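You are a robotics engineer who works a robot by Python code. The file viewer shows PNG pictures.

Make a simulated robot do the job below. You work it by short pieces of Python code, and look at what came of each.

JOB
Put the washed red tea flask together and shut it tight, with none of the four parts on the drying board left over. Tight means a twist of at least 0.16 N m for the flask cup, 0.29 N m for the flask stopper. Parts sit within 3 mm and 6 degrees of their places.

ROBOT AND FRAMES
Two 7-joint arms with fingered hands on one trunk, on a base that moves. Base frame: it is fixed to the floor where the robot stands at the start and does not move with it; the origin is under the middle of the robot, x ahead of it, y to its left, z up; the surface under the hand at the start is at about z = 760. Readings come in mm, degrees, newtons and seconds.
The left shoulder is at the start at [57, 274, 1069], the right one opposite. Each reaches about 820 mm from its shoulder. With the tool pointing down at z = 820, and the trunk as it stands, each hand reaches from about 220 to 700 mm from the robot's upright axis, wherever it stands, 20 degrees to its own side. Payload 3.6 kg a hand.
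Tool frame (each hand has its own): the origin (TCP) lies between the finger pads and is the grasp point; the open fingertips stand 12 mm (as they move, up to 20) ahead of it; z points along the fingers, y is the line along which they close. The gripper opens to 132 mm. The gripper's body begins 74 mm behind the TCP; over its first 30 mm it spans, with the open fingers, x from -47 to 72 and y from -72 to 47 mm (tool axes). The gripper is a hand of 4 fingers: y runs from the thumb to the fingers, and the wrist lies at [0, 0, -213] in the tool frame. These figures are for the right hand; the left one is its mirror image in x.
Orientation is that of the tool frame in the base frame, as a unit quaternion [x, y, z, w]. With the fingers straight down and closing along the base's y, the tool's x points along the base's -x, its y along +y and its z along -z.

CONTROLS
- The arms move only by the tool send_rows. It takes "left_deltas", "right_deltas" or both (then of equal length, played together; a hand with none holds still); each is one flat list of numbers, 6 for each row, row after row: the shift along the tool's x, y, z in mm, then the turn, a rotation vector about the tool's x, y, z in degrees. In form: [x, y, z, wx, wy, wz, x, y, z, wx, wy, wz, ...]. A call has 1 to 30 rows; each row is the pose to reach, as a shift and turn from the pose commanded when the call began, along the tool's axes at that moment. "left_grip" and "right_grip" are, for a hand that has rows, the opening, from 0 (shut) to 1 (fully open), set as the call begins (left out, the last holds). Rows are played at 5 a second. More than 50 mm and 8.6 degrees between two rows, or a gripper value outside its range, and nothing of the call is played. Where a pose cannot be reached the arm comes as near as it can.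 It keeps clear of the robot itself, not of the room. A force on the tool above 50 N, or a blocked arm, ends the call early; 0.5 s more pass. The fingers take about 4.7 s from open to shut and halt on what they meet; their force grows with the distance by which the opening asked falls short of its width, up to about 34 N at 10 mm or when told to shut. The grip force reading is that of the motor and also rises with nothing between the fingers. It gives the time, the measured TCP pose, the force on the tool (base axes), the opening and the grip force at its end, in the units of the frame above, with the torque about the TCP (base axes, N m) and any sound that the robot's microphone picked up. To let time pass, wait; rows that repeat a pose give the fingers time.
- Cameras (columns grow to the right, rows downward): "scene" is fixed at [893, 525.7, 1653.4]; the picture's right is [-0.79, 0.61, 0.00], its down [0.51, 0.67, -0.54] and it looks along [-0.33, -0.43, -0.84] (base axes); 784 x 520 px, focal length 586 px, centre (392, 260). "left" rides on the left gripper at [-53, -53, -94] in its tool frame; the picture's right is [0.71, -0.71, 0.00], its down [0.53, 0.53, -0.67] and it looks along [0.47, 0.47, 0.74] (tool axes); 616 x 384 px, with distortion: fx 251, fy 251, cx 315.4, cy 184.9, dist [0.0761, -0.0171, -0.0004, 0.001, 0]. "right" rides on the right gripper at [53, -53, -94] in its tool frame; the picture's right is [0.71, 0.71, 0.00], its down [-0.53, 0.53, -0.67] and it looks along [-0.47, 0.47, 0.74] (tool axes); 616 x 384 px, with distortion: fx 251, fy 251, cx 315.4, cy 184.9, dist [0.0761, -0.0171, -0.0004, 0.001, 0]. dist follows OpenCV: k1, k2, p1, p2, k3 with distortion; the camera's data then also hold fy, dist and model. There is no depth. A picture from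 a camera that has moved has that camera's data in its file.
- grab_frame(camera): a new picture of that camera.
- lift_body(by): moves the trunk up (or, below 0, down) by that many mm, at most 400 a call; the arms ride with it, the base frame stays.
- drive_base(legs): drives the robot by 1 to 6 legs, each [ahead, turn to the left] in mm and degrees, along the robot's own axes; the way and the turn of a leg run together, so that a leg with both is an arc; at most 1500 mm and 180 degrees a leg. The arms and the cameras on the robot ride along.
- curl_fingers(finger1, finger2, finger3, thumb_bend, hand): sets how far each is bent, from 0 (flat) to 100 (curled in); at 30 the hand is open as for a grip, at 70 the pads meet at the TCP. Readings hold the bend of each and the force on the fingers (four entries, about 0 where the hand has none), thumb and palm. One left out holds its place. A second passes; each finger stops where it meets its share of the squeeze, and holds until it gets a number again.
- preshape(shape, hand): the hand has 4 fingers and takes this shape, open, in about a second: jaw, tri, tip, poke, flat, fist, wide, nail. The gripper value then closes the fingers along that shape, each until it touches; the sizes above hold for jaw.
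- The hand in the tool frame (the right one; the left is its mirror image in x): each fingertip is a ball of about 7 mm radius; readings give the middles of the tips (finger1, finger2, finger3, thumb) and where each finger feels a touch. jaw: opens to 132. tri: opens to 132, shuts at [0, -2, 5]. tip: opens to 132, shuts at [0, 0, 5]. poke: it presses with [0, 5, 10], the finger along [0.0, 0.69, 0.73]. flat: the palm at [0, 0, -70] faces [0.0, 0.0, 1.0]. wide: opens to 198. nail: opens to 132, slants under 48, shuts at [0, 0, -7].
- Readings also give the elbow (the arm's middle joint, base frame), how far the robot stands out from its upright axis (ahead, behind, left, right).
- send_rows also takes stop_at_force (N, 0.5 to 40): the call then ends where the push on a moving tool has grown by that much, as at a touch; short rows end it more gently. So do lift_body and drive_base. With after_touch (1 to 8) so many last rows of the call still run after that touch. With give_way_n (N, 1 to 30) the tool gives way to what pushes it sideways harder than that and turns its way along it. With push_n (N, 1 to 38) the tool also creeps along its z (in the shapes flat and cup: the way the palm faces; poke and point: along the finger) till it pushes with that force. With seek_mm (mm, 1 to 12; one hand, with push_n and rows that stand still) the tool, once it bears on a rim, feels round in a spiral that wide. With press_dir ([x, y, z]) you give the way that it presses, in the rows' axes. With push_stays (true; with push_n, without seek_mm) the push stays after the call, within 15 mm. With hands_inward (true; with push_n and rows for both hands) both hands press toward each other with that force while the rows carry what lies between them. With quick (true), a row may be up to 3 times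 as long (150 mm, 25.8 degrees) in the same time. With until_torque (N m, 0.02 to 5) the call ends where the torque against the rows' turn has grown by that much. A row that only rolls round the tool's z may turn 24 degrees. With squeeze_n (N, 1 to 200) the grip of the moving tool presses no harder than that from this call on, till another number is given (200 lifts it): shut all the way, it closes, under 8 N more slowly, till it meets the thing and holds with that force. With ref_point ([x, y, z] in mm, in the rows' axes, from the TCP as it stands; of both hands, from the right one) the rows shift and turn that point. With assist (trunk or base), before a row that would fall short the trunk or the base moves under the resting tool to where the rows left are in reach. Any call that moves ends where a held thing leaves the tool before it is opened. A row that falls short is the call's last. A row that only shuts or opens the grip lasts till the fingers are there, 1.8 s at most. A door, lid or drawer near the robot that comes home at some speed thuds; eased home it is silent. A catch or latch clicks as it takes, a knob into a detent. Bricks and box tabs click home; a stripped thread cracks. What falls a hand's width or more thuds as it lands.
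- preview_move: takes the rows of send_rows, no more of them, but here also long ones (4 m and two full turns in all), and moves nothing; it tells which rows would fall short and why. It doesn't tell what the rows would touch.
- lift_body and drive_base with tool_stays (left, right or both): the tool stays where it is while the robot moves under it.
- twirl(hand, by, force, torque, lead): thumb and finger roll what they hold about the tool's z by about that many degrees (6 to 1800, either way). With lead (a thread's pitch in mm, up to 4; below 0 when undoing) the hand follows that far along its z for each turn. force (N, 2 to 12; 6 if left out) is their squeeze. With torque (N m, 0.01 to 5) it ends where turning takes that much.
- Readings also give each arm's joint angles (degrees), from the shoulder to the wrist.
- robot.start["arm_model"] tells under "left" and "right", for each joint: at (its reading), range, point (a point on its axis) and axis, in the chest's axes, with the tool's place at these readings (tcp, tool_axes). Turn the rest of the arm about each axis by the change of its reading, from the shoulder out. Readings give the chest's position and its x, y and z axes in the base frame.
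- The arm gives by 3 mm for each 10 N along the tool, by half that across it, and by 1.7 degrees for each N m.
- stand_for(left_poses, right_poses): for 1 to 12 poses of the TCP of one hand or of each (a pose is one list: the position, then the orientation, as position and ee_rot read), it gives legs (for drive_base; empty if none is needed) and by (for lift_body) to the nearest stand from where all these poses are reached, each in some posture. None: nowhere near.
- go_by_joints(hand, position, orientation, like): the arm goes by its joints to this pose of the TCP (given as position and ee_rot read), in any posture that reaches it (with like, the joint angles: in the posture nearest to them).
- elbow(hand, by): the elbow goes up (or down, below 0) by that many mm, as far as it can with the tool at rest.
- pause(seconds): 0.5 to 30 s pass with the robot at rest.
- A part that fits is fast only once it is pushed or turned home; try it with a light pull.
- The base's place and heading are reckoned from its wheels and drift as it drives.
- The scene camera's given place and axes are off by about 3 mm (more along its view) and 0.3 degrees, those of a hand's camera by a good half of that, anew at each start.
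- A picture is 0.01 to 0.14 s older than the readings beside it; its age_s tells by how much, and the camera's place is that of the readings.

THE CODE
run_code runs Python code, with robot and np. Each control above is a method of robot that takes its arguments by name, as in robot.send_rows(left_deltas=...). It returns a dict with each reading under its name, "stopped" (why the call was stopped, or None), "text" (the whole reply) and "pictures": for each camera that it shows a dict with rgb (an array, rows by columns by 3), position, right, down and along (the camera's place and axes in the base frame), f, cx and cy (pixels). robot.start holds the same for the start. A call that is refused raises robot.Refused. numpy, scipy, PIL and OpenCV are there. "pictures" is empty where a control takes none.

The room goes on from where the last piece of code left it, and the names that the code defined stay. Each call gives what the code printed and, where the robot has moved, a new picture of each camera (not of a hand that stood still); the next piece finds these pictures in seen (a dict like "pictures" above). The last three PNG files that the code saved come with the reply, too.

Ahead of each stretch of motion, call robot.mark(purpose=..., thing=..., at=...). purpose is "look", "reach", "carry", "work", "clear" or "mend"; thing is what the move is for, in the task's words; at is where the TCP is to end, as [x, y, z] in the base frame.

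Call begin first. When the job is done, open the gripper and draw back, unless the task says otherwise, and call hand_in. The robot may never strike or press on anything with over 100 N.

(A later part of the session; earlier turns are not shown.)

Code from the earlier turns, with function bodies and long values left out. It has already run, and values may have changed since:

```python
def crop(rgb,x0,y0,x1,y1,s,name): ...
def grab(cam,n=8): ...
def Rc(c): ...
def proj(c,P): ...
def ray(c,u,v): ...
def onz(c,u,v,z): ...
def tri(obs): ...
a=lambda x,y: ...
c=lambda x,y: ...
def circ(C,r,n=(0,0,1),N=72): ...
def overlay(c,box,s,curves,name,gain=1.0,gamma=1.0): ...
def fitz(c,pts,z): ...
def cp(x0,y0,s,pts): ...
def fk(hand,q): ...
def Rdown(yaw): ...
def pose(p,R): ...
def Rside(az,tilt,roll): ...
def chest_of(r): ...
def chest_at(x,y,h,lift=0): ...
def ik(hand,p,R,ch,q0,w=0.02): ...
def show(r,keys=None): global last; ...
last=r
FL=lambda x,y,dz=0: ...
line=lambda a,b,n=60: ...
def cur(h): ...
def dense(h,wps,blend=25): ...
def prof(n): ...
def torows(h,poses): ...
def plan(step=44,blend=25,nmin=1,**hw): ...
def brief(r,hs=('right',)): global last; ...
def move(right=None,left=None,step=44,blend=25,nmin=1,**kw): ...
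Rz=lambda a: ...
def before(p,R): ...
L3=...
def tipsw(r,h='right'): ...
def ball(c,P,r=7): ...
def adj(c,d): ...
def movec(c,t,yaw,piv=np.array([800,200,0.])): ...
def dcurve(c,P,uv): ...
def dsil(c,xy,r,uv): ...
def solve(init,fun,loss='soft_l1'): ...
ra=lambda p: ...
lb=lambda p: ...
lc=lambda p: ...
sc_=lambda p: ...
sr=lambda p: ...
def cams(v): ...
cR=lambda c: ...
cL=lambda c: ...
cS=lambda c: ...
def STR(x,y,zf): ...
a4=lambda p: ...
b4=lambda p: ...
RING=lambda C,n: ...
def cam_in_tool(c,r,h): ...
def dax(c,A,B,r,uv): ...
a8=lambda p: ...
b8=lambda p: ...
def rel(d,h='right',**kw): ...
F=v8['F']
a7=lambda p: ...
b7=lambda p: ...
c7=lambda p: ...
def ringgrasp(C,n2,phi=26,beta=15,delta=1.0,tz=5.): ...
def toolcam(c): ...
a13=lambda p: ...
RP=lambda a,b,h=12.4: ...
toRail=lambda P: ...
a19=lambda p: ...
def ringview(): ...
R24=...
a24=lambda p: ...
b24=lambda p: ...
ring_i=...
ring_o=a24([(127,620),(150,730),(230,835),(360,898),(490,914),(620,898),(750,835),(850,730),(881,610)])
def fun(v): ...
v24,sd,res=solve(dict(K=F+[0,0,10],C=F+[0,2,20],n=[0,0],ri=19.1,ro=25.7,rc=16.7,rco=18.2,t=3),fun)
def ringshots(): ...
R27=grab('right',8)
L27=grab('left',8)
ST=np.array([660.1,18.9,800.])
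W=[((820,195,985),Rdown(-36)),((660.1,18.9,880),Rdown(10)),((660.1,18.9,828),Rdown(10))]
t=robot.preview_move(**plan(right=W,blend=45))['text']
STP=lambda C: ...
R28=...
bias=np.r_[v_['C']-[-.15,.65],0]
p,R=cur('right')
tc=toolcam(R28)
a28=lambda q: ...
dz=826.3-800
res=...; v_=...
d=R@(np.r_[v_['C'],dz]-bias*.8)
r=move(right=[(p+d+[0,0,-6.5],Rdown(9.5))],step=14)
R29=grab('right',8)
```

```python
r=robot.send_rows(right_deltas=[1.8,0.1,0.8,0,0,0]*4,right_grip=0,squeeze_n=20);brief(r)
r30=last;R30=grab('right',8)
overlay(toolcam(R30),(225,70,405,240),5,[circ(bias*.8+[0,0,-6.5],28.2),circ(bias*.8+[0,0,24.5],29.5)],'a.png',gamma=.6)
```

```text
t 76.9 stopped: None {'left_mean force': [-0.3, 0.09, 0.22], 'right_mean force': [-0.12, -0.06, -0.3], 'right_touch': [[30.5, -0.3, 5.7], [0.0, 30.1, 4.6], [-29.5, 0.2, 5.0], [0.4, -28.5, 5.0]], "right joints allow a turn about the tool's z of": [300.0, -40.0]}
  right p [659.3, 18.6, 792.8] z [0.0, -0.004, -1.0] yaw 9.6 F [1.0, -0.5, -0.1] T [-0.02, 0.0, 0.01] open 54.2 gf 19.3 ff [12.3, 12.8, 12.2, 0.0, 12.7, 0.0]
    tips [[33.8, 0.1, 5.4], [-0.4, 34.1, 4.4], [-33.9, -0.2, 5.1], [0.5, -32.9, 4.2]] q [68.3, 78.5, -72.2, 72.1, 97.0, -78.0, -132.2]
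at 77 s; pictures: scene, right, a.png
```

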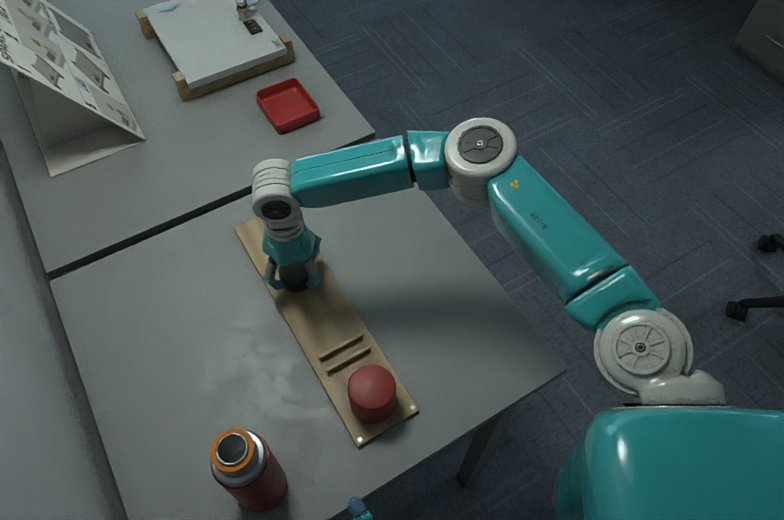

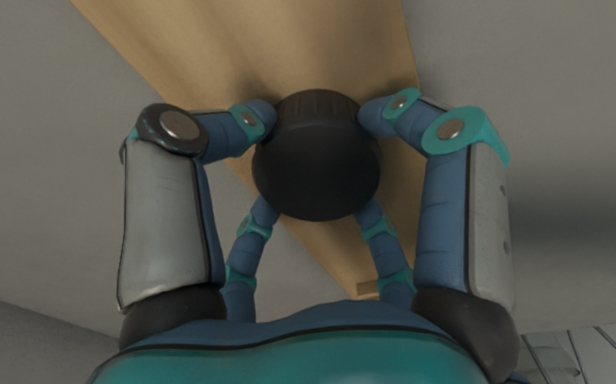

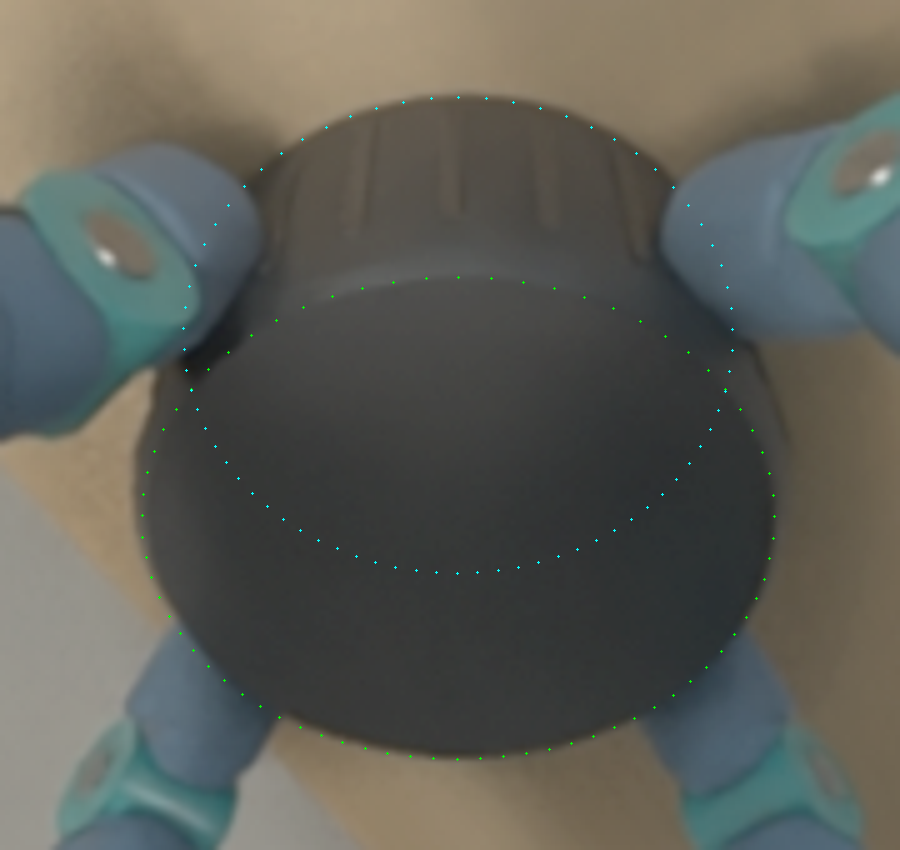

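```python
robot.mark(purpose='carry',thing='flask stopper',at=[896.5,274,958])
p,R=cur('right')
W=[(p+[0,0,60],Rdown(12)),((800,170,1005),Rdown(58)),((896.5,274,1005),Rdown(85)),((896.5,274,988),Rdown(85))]
t=robot.preview_move(**plan(right=W,step=42,blend=40))['text'];print(t)
if t.startswith('every'):
    r=move(right=W,step=42,blend=40)
    r31=last;R31=grab('right',8);L31=grab('left',8)
    overlay(R31,(225,30,405,230),5,[],'a.png',gamma=.7)
    overlay(cL(L31),(285,5,395,115),9,[],'b.png',gamma=.6)
```

```text
every row is in reach
right fingertips at the last pose, as now bent (base frame): [[893.0, 241.0, 983.0], [862.0, 277.0, 983.0], [899.0, 308.0, 984.0], [929.0, 271.0, 983.0]]
t 80.4 stopped: None {'right_touch': [[28.9, -0.1, 5.1], [-0.1, 29.3, 5.4], [-29.9, 0.3, 5.0], [-0.1, -28.6, 4.4]], "right joints allow a turn about the tool's z of": [340.0, -10.0]}
  right p [898.2, 275.1, 988.9] z [-0.001, 0.004, -1.0] yaw 85.2 F [-0.4, 0.0, 0.0] T [0.0, 0.0, -0.01] open 54.2 gf 19.6 ff [16.8, 17.5, 16.9, 0.1, 18.6, 0.0]
    tips [[33.8, 0.1, 5.4], [-0.4, 34.1, 4.4], [-32.5, 0.3, 4.5], [-0.8, -32.0, 4.5]] q [98.4, 49.6, -65.3, 81.4, 100.6, -103.2, -160.9]
at 80 s; pictures: scene, right, a.png, b.png
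```

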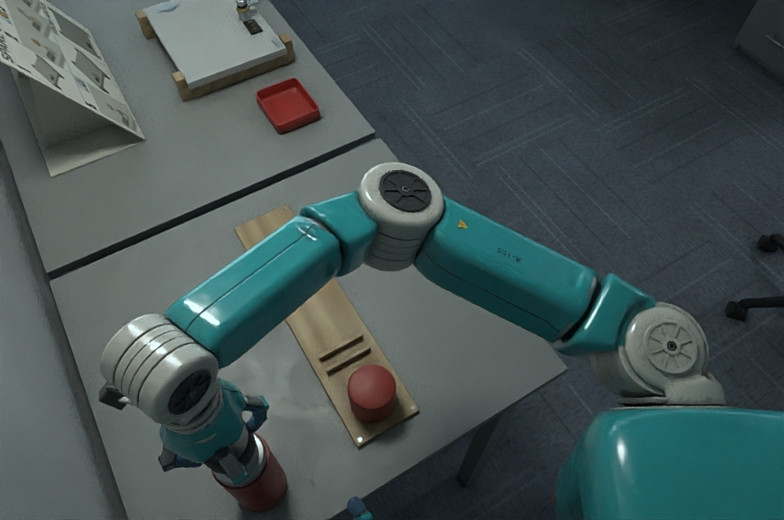

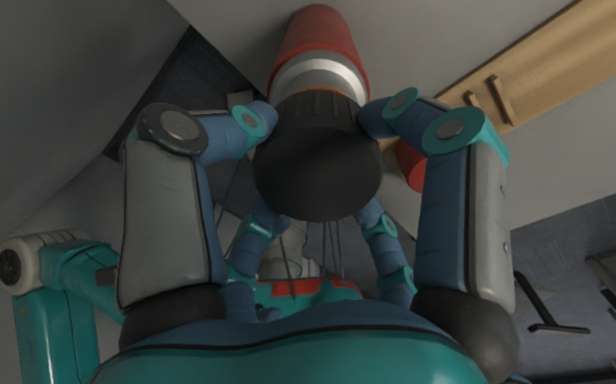

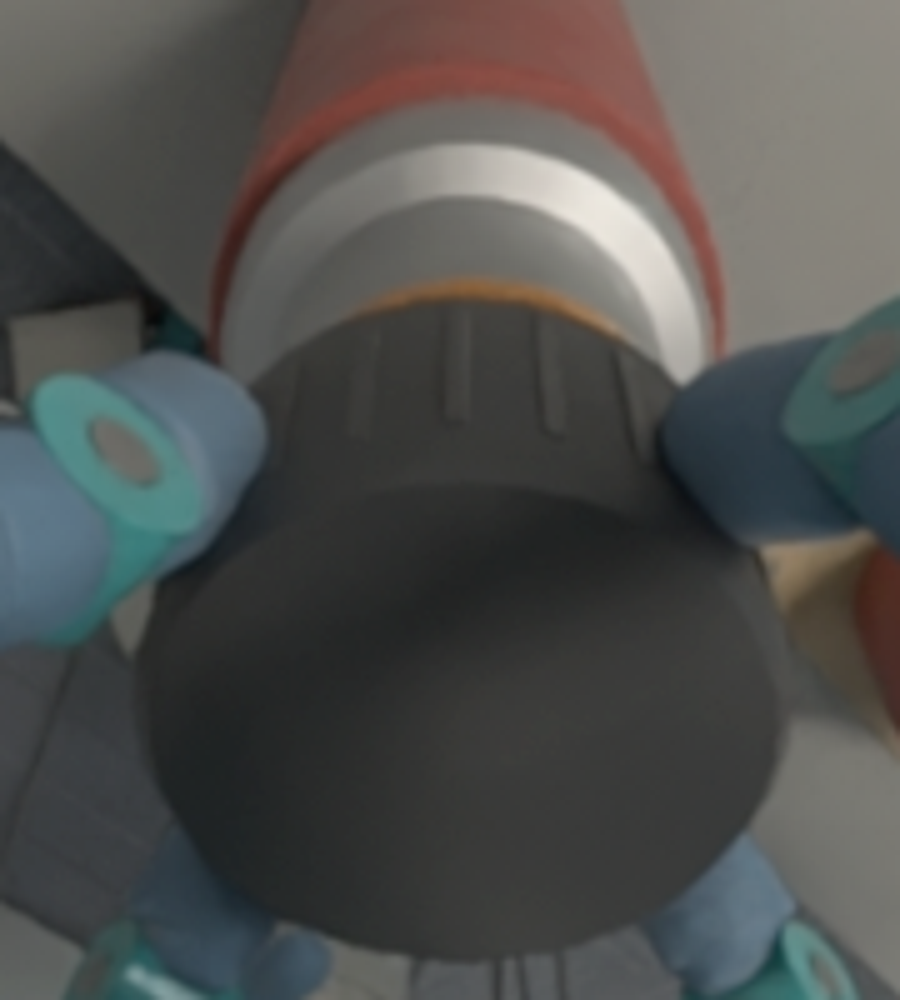

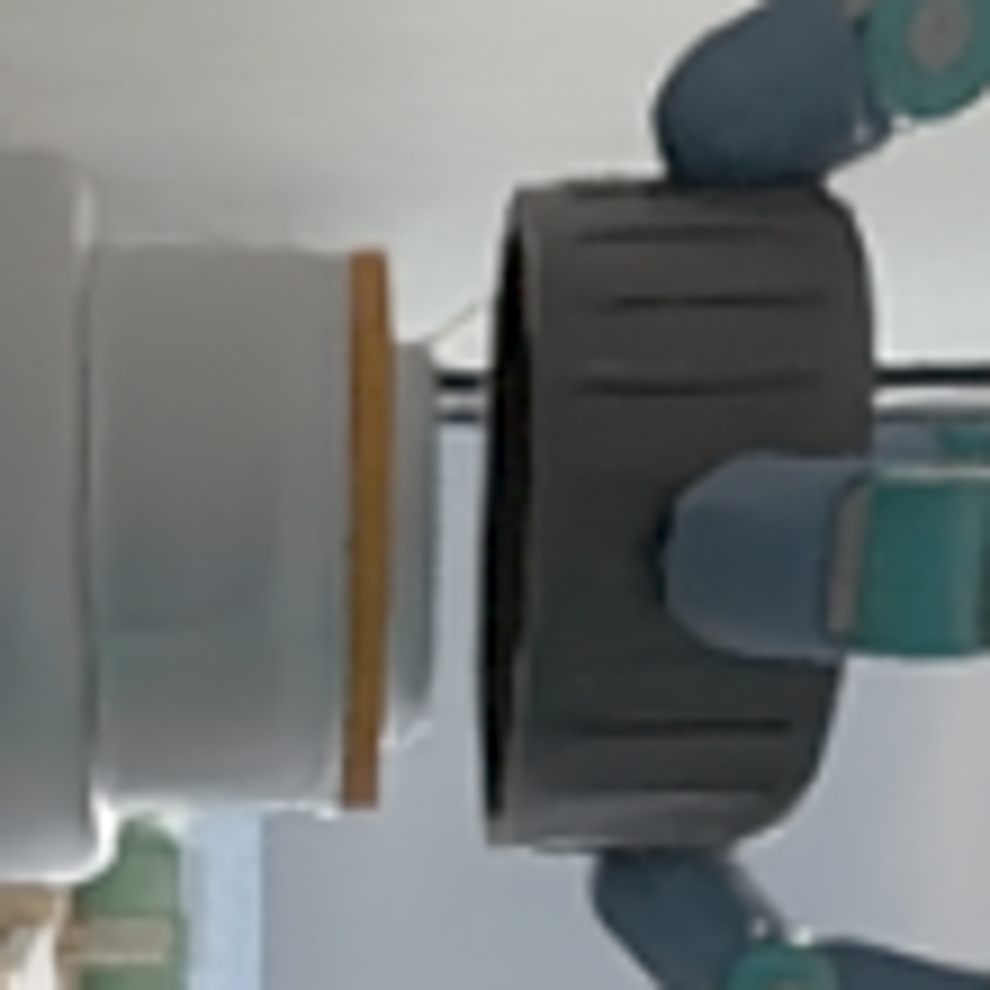

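```python
p,R=cur('right');q=p+[-0.7,-0.95,0]
zs=[-3,-7,-10.5,-13.5,-16.5,-19.5,-22.5,-25,-27,-29,-31,-32.5,-34,-35.5,-37]
r=robot.send_rows(right_deltas=torows('right',[(q+[0,0,z],R) for z in zs]),stop_at_force=4);brief(r)
def stopshots():
    Rk=grab('right',8);Lk=grab('left',8)
    overlay(Rk,(225,30,405,230),5,[],'a.png',gamma=.7)
    overlay(cL(Lk),(265,5,375,115),9,[circ(F+[0,0,z-F[2]],29.6) for z in(930,940)],'b.png',gamma=.6);return Rk,Lk
r32=last;R32,L32=stopshots()
```

```text
t 82.1 stopped: stopped in row 6 (right hand): the force on the tool changed by as much as was asked; the commanded pose now lies on the row's line, as far along as the tool got {'right_touch': [[29.4, 0.5, 5.2], [-0.2, 30.1, 4.6], [-28.8, 0.0, 4.5], [-0.1, -28.4, 4.1]], "right joints allow a turn about the tool's z of": [340.0, -10.0], 'stopped in row 6 (right hand)': "the force on the tool changed by as much as was asked; the commanded pose now lies on the row's line, as far along as the tool got"}
  right p [894.8, 272.5, 976.0] z [0.0, 0.006, -1.0] yaw 85.2 F [0.7, -0.3, -0.4] T [-0.01, -0.04, 0.0] open 54.7 gf 20.0 ff [17.7, 18.2, 19.0, 0.1, 19.7, 0.0]
    tips [[33.8, 0.1, 5.4], [-0.4, 34.1, 4.4], [-33.6, -0.5, 4.3], [-0.2, -32.3, 3.3]] q [96.7, 50.0, -65.3, 82.9, 99.7, -102.1, -160.5]
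at 82 s; pictures: scene, right, a.png, b.png
```

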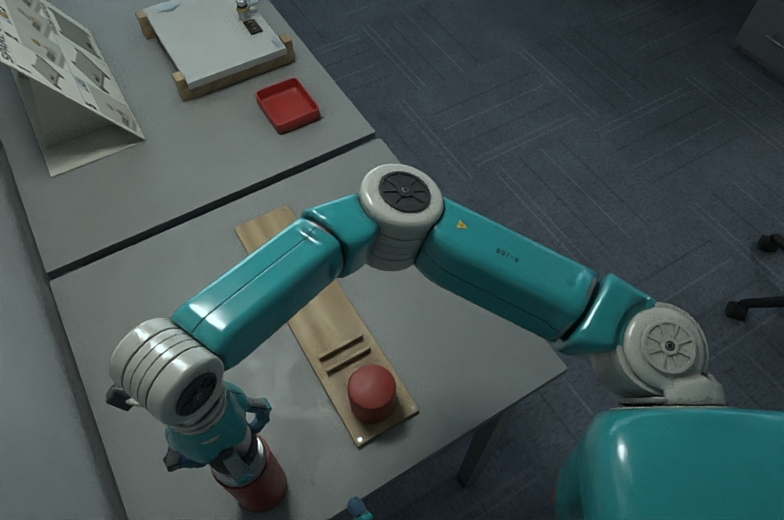

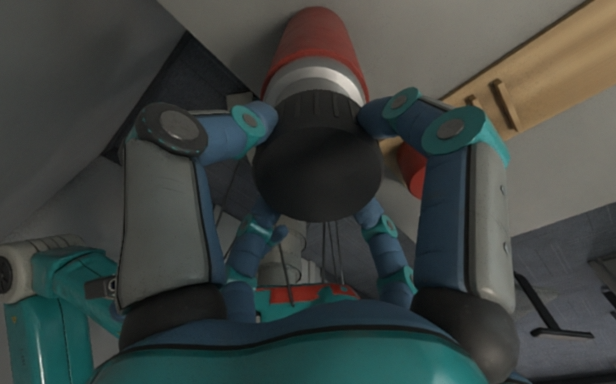

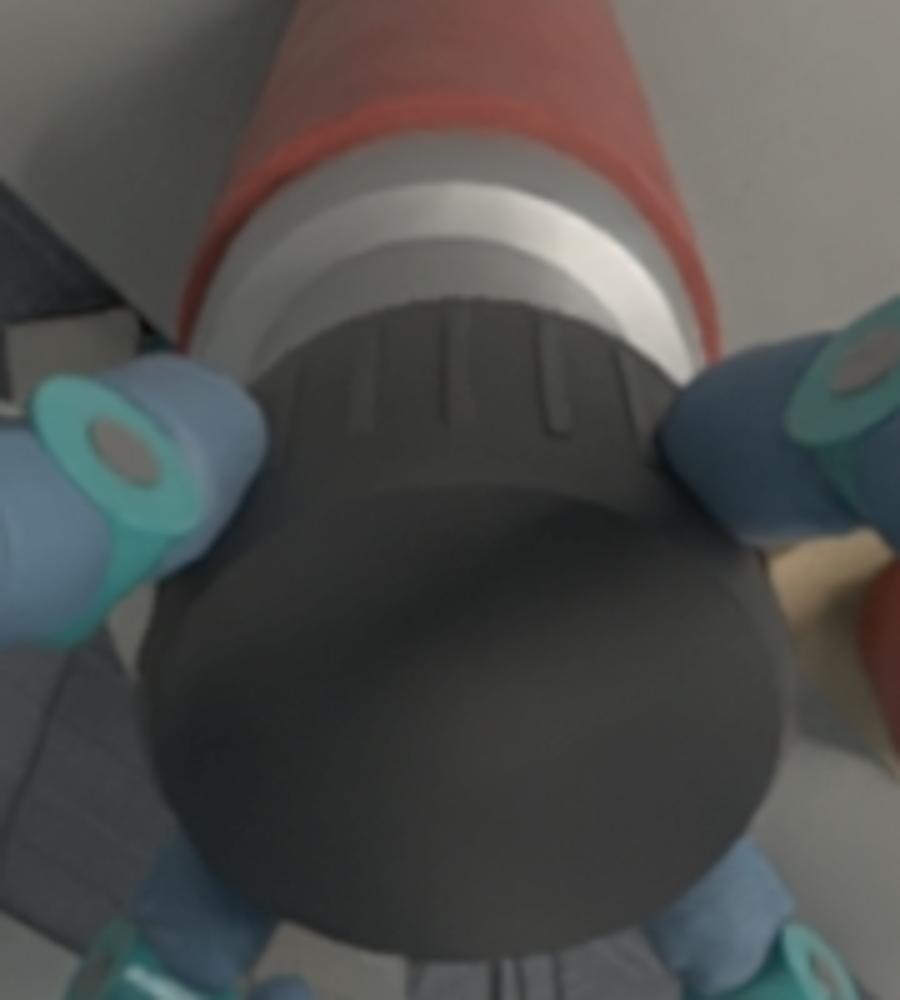

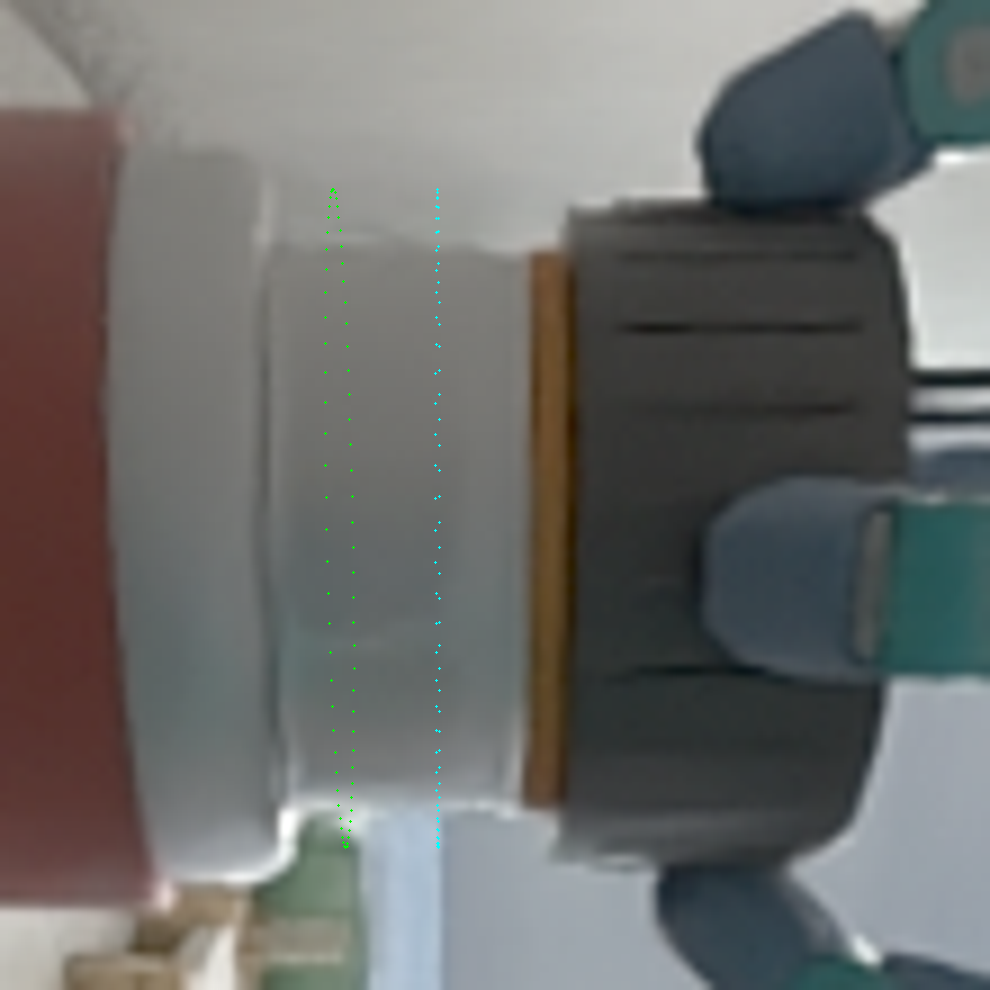

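```python
p,R=cur('right')
r=robot.send_rows(right_deltas=torows('right',[(p+[.6,.15,.4],R),(p+[1.15,.3,.4],R)]));brief(r)
r33=last;R33,L33=stopshots()
```

```text
t 82.6 stopped: None {'right_touch': [[29.9, 0.0, 4.9], [0.2, 29.1, 5.0], [-28.9, 0.1, 4.4], [0.2, -28.9, 3.9]], "right joints allow a turn about the tool's z of": [340.0, -10.0]}
  right p [896.9, 271.7, 976.5] z [0.0, 0.006, -1.0] yaw 85.2 F [-0.6, -0.9, 2.2] T [0.04, -0.03, -0.02] open 54.7 gf 19.8 ff [17.8, 18.3, 19.1, 0.1, 19.6, 0.0]
    tips [[33.8, 0.1, 5.4], [-0.4, 34.1, 4.4], [-33.6, -0.5, 4.3], [-0.2, -32.3, 3.3]] q [96.8, 49.8, -65.3, 82.5, 99.6, -102.1, -160.7]
at 83 s; pictures: scene, a.png, b.png
```

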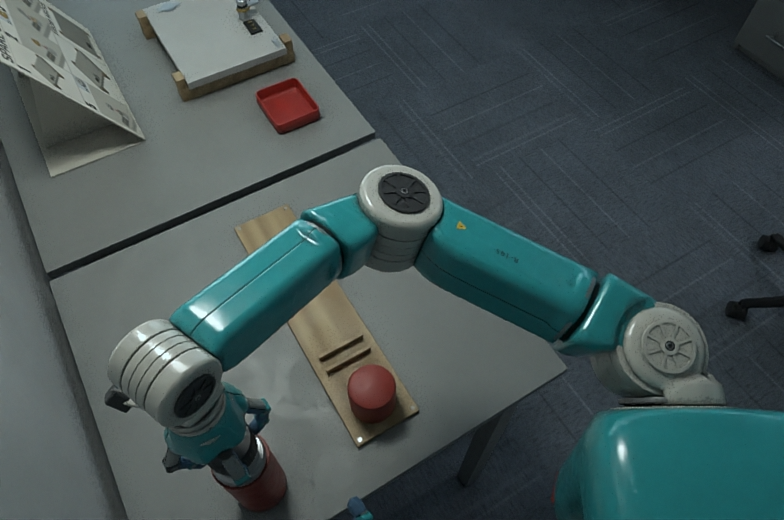

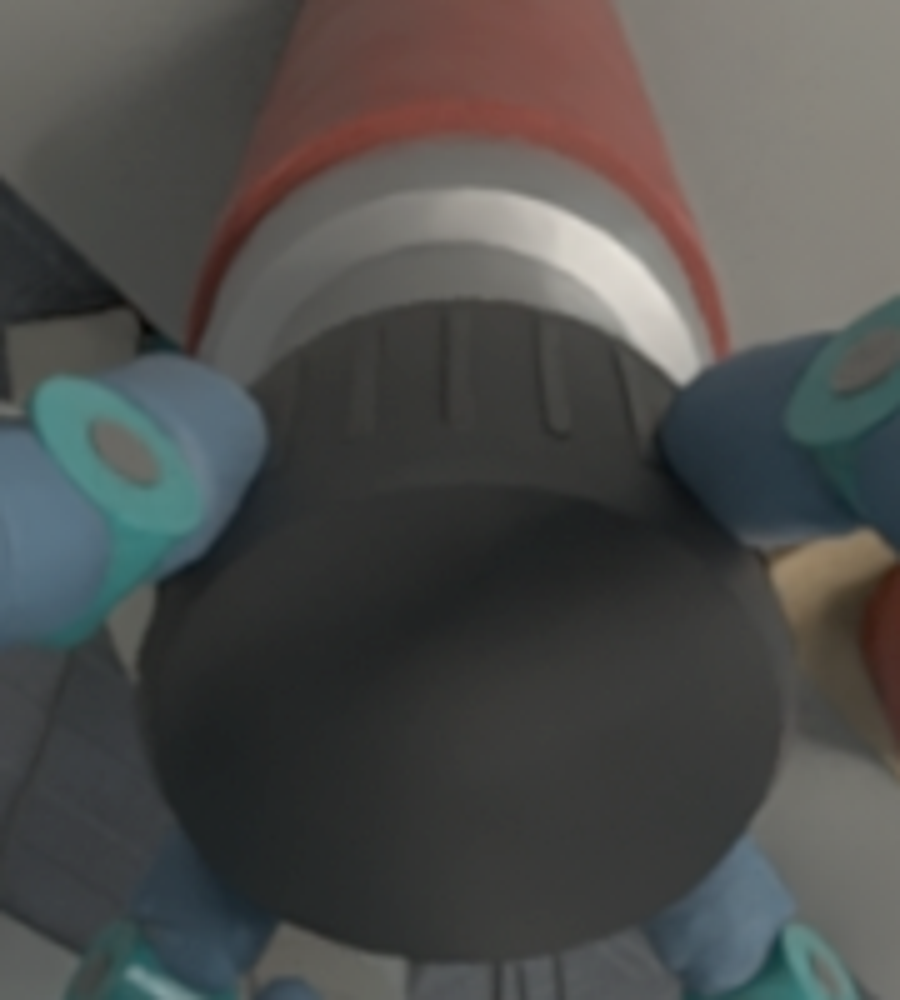

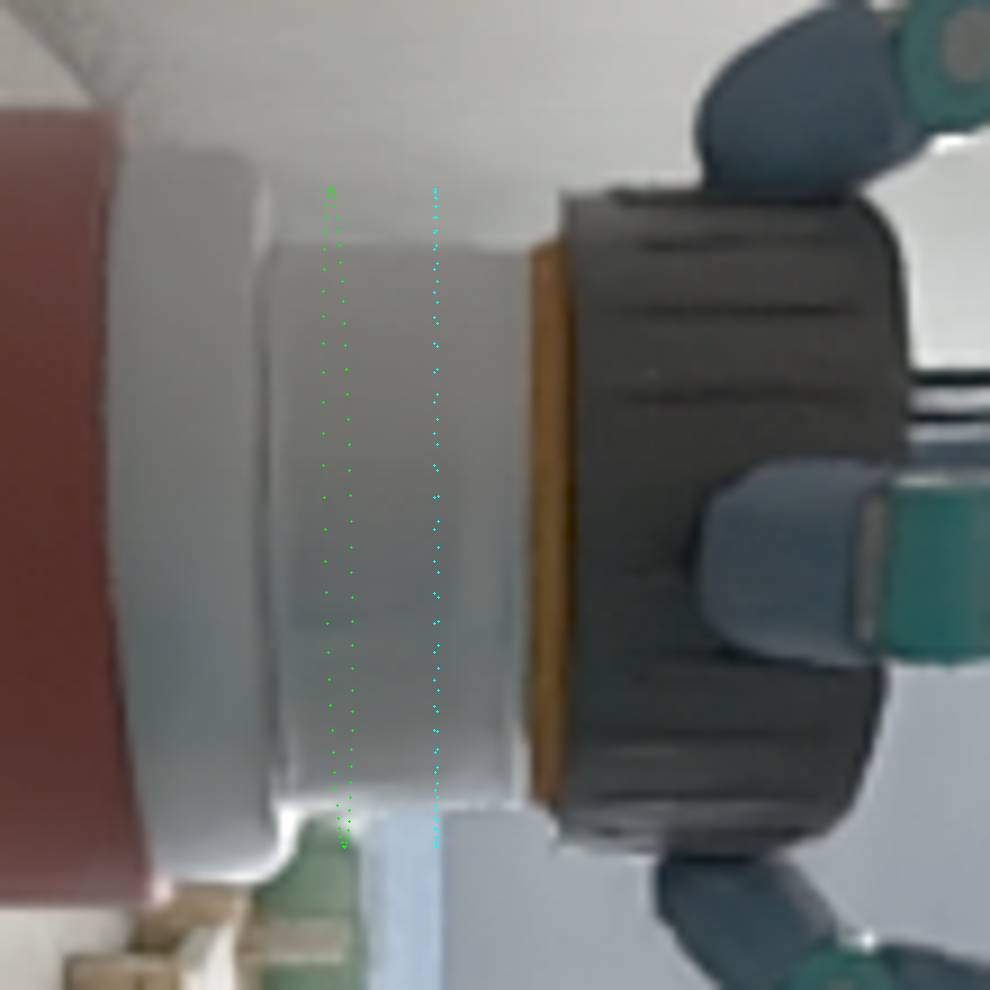

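```python
p,R=cur('right')
D=np.array([[0,0,1.5],[.6,.6,1.5],[.6,.6,0],[.6,.6,-1.2],[.6,.6,-2.2]])
r=robot.send_rows(right_deltas=torows('right',[(p+d,R) for d in D]),stop_at_force=4);brief(r)
r34=last;R34,L34=stopshots()
```

```text
t 84.0 stopped: None {'right_touch': [[29.8, 0.2, 4.9], [-0.1, 30.5, 5.5], [-29.1, -0.6, 4.1], [0.0, -28.8, 3.7]], "right joints allow a turn about the tool's z of": [340.0, -10.0]}
  right p [896.6, 273.9, 973.6] z [-0.001, 0.004, -1.0] yaw 85.2 F [0.3, -0.5, -0.9] T [-0.02, -0.03, 0.05] open 54.7 gf 20.5 ff [17.7, 18.2, 19.0, 0.0, 19.5, 0.0]
    tips [[33.8, 0.1, 5.4], [-0.4, 34.1, 4.4], [-33.6, -0.5, 4.3], [-0.2, -32.3, 3.3]] q [96.6, 49.6, -65.4, 82.8, 99.4, -101.9, -160.4]
at 84 s; pictures: scene, a.png, b.png
```

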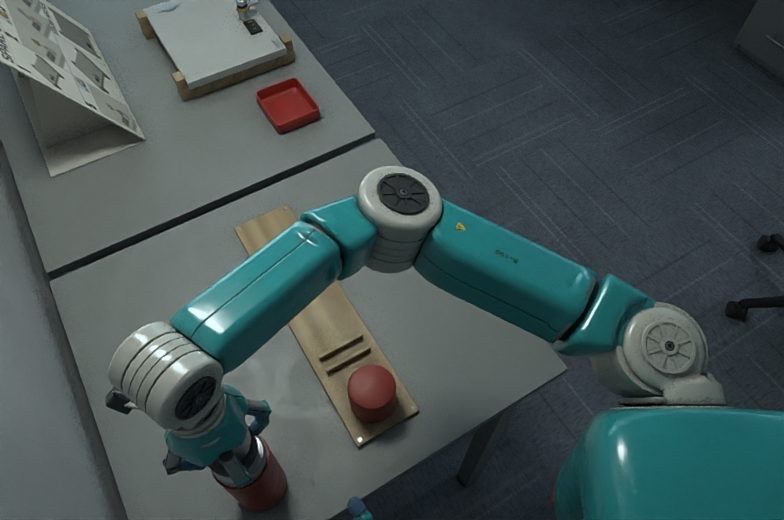

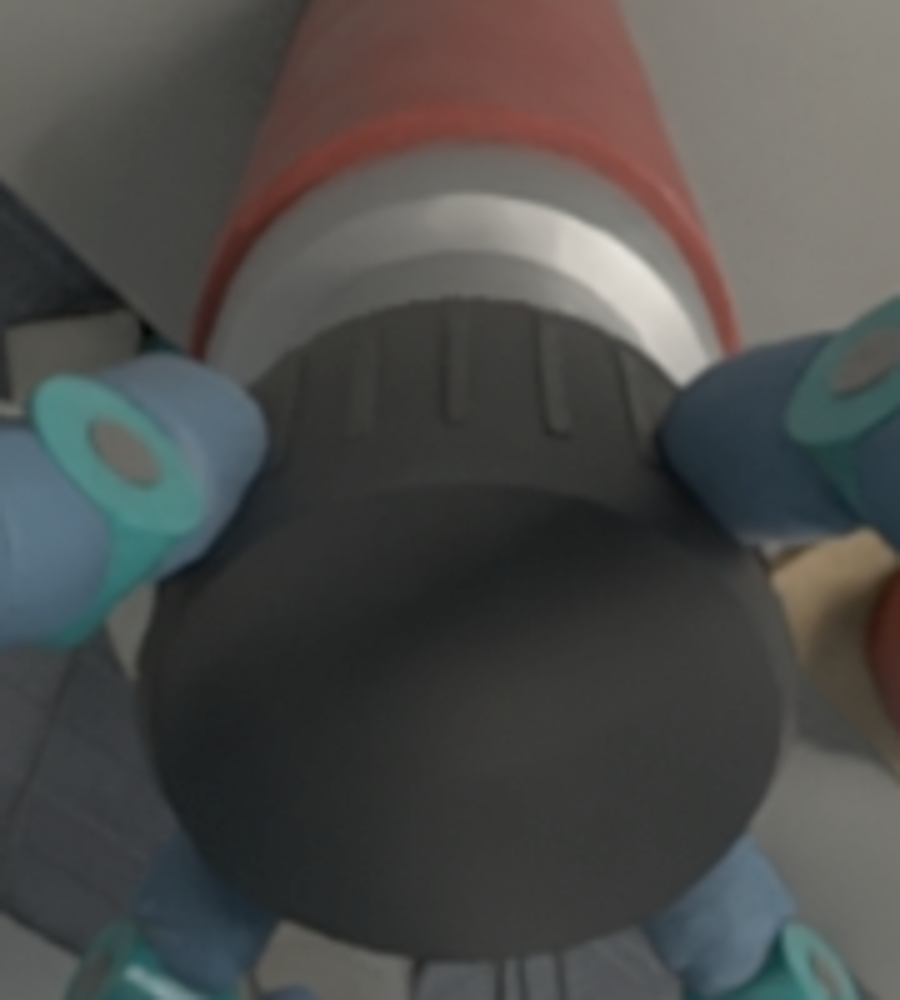

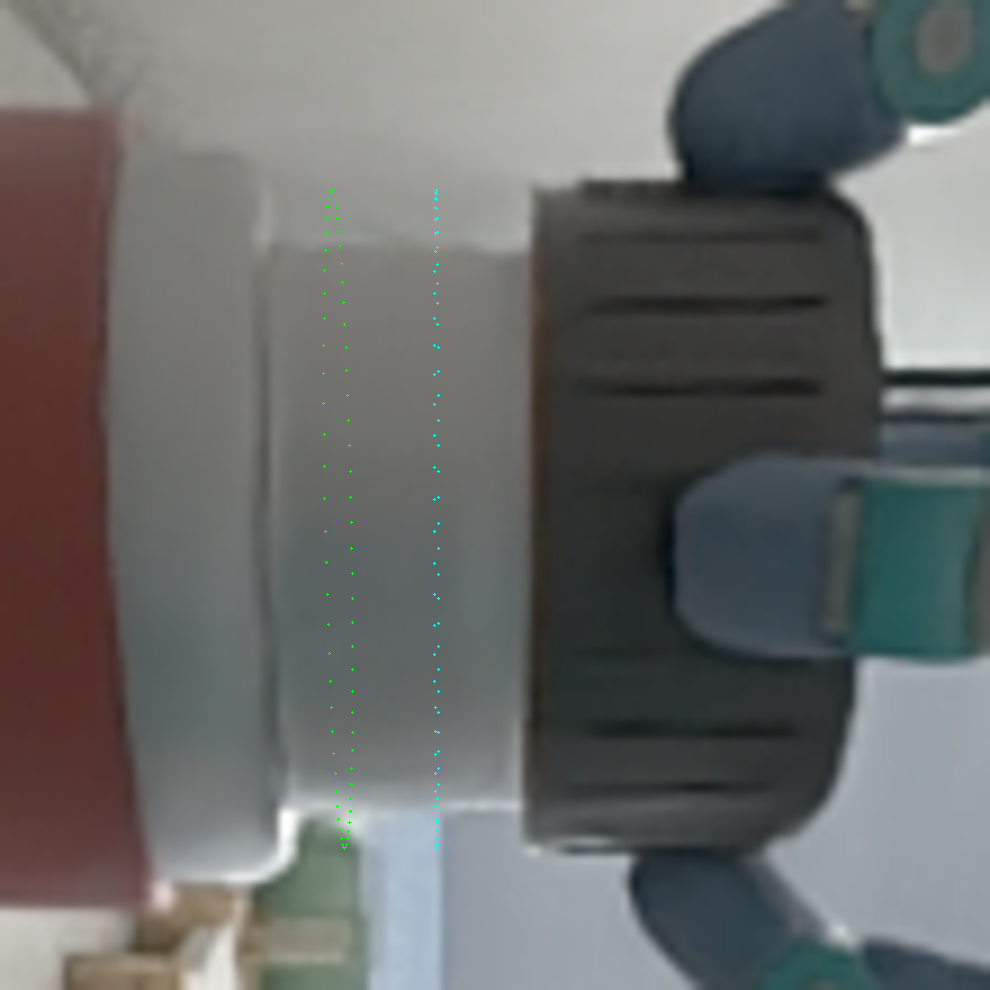

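```python
p,R=cur('right');q=p+[-0.35,-0.25,0]
zs=[-1,-2.5,-4.5,-7,-9.5,-12,-14,-16,-17.5,-19,-20.5,-22,-23.5]
r=robot.send_rows(right_deltas=torows('right',[(q+[0,0,z],R) for z in zs]),stop_at_force=4.5);brief(r)
r35=last;R35,L35=stopshots()
```

```text
t 85.7 stopped: stopped in row 6 (right hand): the force on the tool changed by as much as was asked; the commanded pose now lies on the row's line, as far along as the tool got {'right_touch': [[30.4, -0.3, 5.5], [-0.4, 30.4, 5.1], [-29.8, -0.1, 3.7], [0.2, -29.0, 4.2]], "right joints allow a turn about the tool's z of": [340.0, -10.0], 'stopped in row 6 (right hand)': "the force on the tool changed by as much as was asked; the commanded pose now lies on the row's line, as far along as the tool got"}
  right p [896.3, 273.9, 969.5] z [0.0, 0.003, -1.0] yaw 85.2 F [0.0, 0.9, 1.5] T [-0.02, 0.0, 0.04] open 54.7 gf 20.5 ff [18.1, 18.3, 19.2, 0.0, 19.7, 0.0]
    tips [[33.8, 0.1, 5.4], [-0.4, 34.1, 4.4], [-33.6, -0.5, 4.3], [-0.2, -32.3, 3.3]] q [95.9, 49.6, -65.4, 83.1, 98.9, -101.5, -160.4]
at 86 s; pictures: scene, right, a.png, b.png
```

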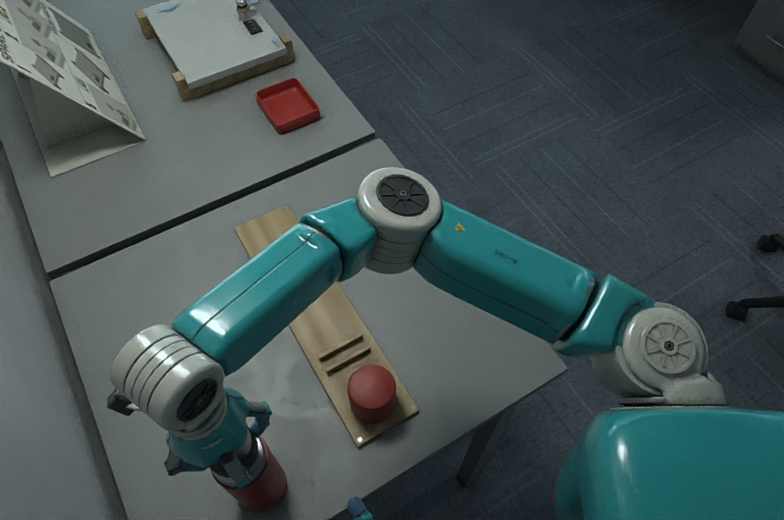

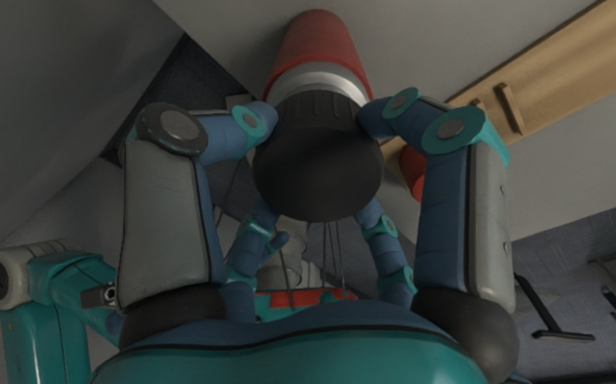

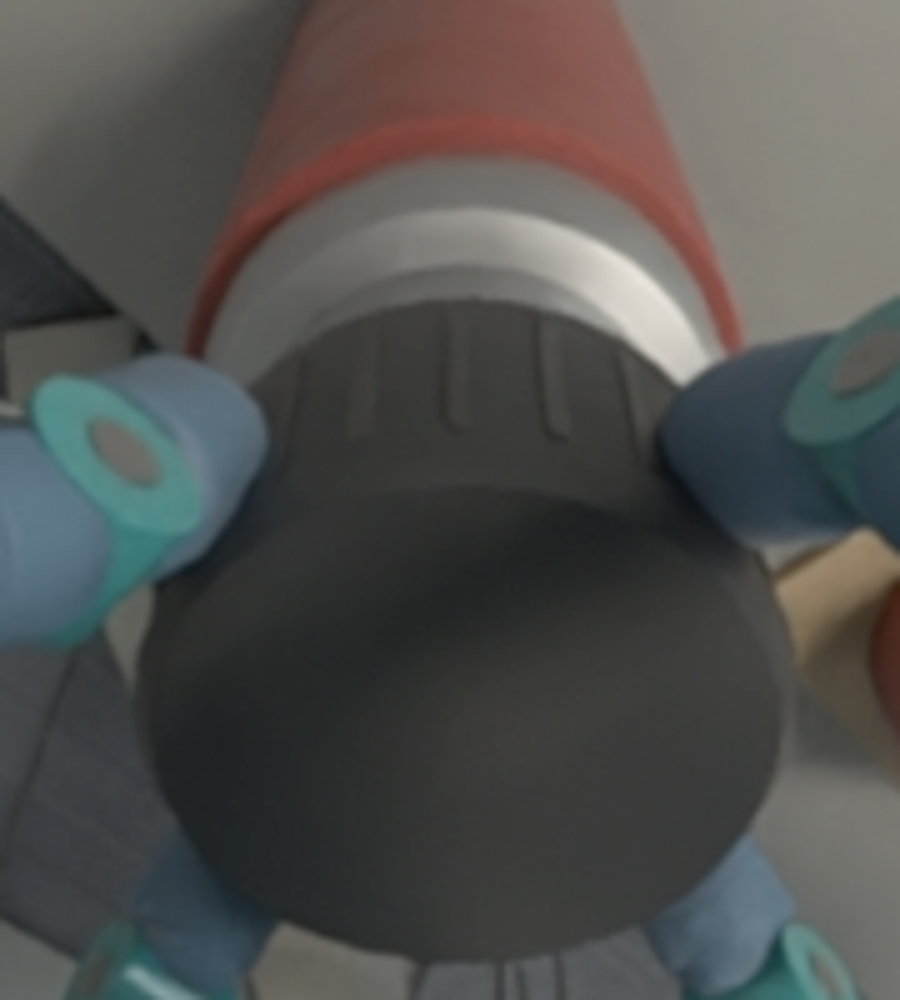

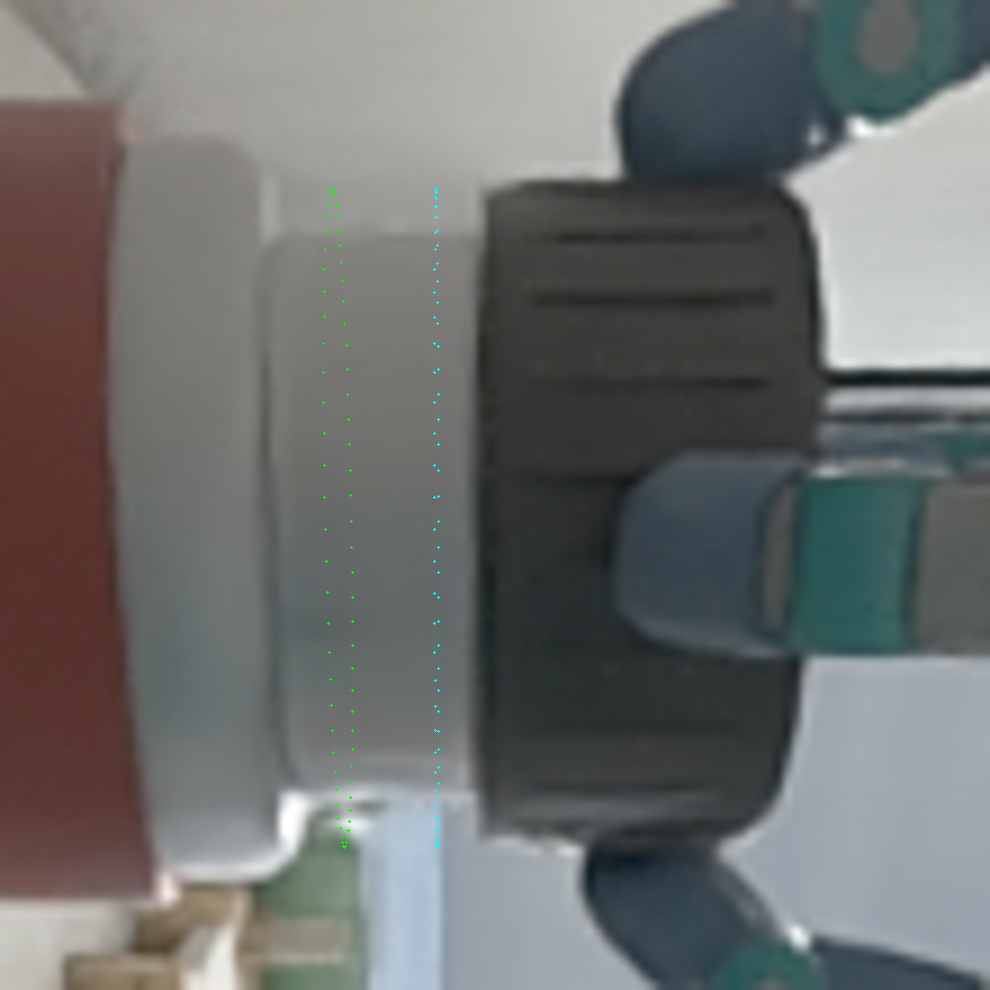

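```python
def edge(c,col,r0,r1,w=3):
    g=c['rgb'][r0:r1,col-w:col+w+1].astype(float).mean(1);s=g[:,1];d=np.abs(np.diff(s));i=d.argmax();k=np.arange(max(i-2,0),min(i+3,len(d)));return r0+.5+(d[k]*k).sum()/d[k].sum()
for col,r0,r1 in((100,5,25),(125,5,20),(200,8,25),(260,8,25),(200,95,112),(240,95,112)):
    print(col,[round(edge(c,col,r0,r1),2) for c in(L3,L27,L32,L34,L35)])
overlay(L35,(70,0,380,130),5,[],'a.png',gamma=.6)
overlay(L31,(325,15,365,105),11,[],'b.png',gamma=.35)
```

```text
100 [np.float64(10.48), np.float64(11.13), np.float64(11.04), np.float64(11.16), np.float64(11.1)]
125 [np.float64(12.12), np.float64(12.26), np.float64(12.29), np.float64(12.24), np.float64(12.28)]
200 [np.float64(14.83), np.float64(14.8), np.float64(14.81), np.float64(14.8), np.float64(14.28)]
260 [np.float64(16.33), np.float64(16.35), np.float64(16.32), np.float64(16.32), np.float64(15.61)]
200 [np.float64(104.07), np.float64(104.63), np.float64(104.59), np.float64(104.6), np.float64(103.94)]
240 [np.float64(105.15), np.float64(105.31), np.float64(105.29), np.float64(105.29), np.float64(104.43)]
at 86 s; pictures: a.png, b.png
```

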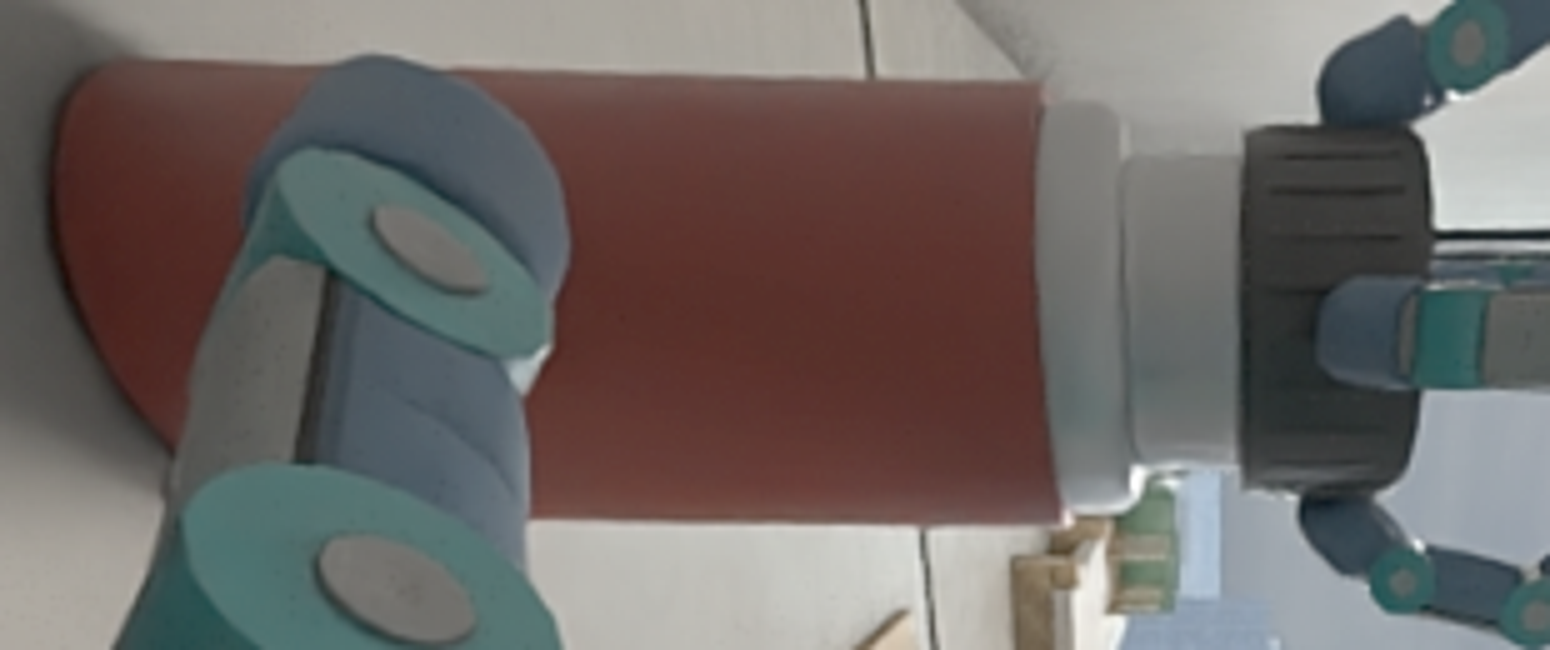

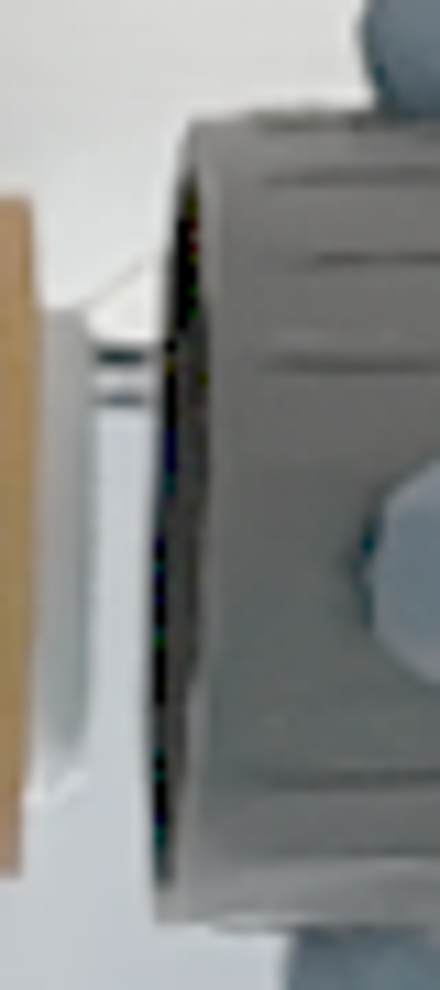

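```python
p,R=cur('right')
robot.mark(purpose='work',thing='flask stopper',at=[float(x) for x in p])
r=robot.send_rows(right_deltas=torows('right',[(p+[-.7,-.7,0],R)]*6),push_n=7);brief(r)
r36=last;R36,L36=stopshots()
```

```text
t 87.4 stopped: None {'left_mean force': [0.19, -0.08, -0.09], 'right_mean force': [-0.25, 1.25, 5.71], 'right_touch': [[29.7, 0.0, 3.9], [-0.1, 29.6, 4.8], [-29.9, 0.1, 4.6], [-0.2, -29.3, 3.9]], "right joints allow a turn about the tool's z of": [340.0, -10.0]}
  right p [895.8, 273.6, 969.0] z [0.004, 0.004, -1.0] yaw 85.2 F [-0.3, 2.2, 7.3] T [0.0, -0.02, -0.03] open 54.7 gf 19.6 ff [18.1, 18.4, 20.0, 0.0, 20.0, 0.0]
    tips [[33.0, -0.2, 4.0], [-0.4, 34.1, 4.4], [-33.6, -0.5, 4.3], [-0.2, -32.3, 3.3]] q [95.7, 49.8, -65.2, 83.3, 98.8, -101.3, -160.5]
at 87 s; pictures: scene, a.png, b.png
```

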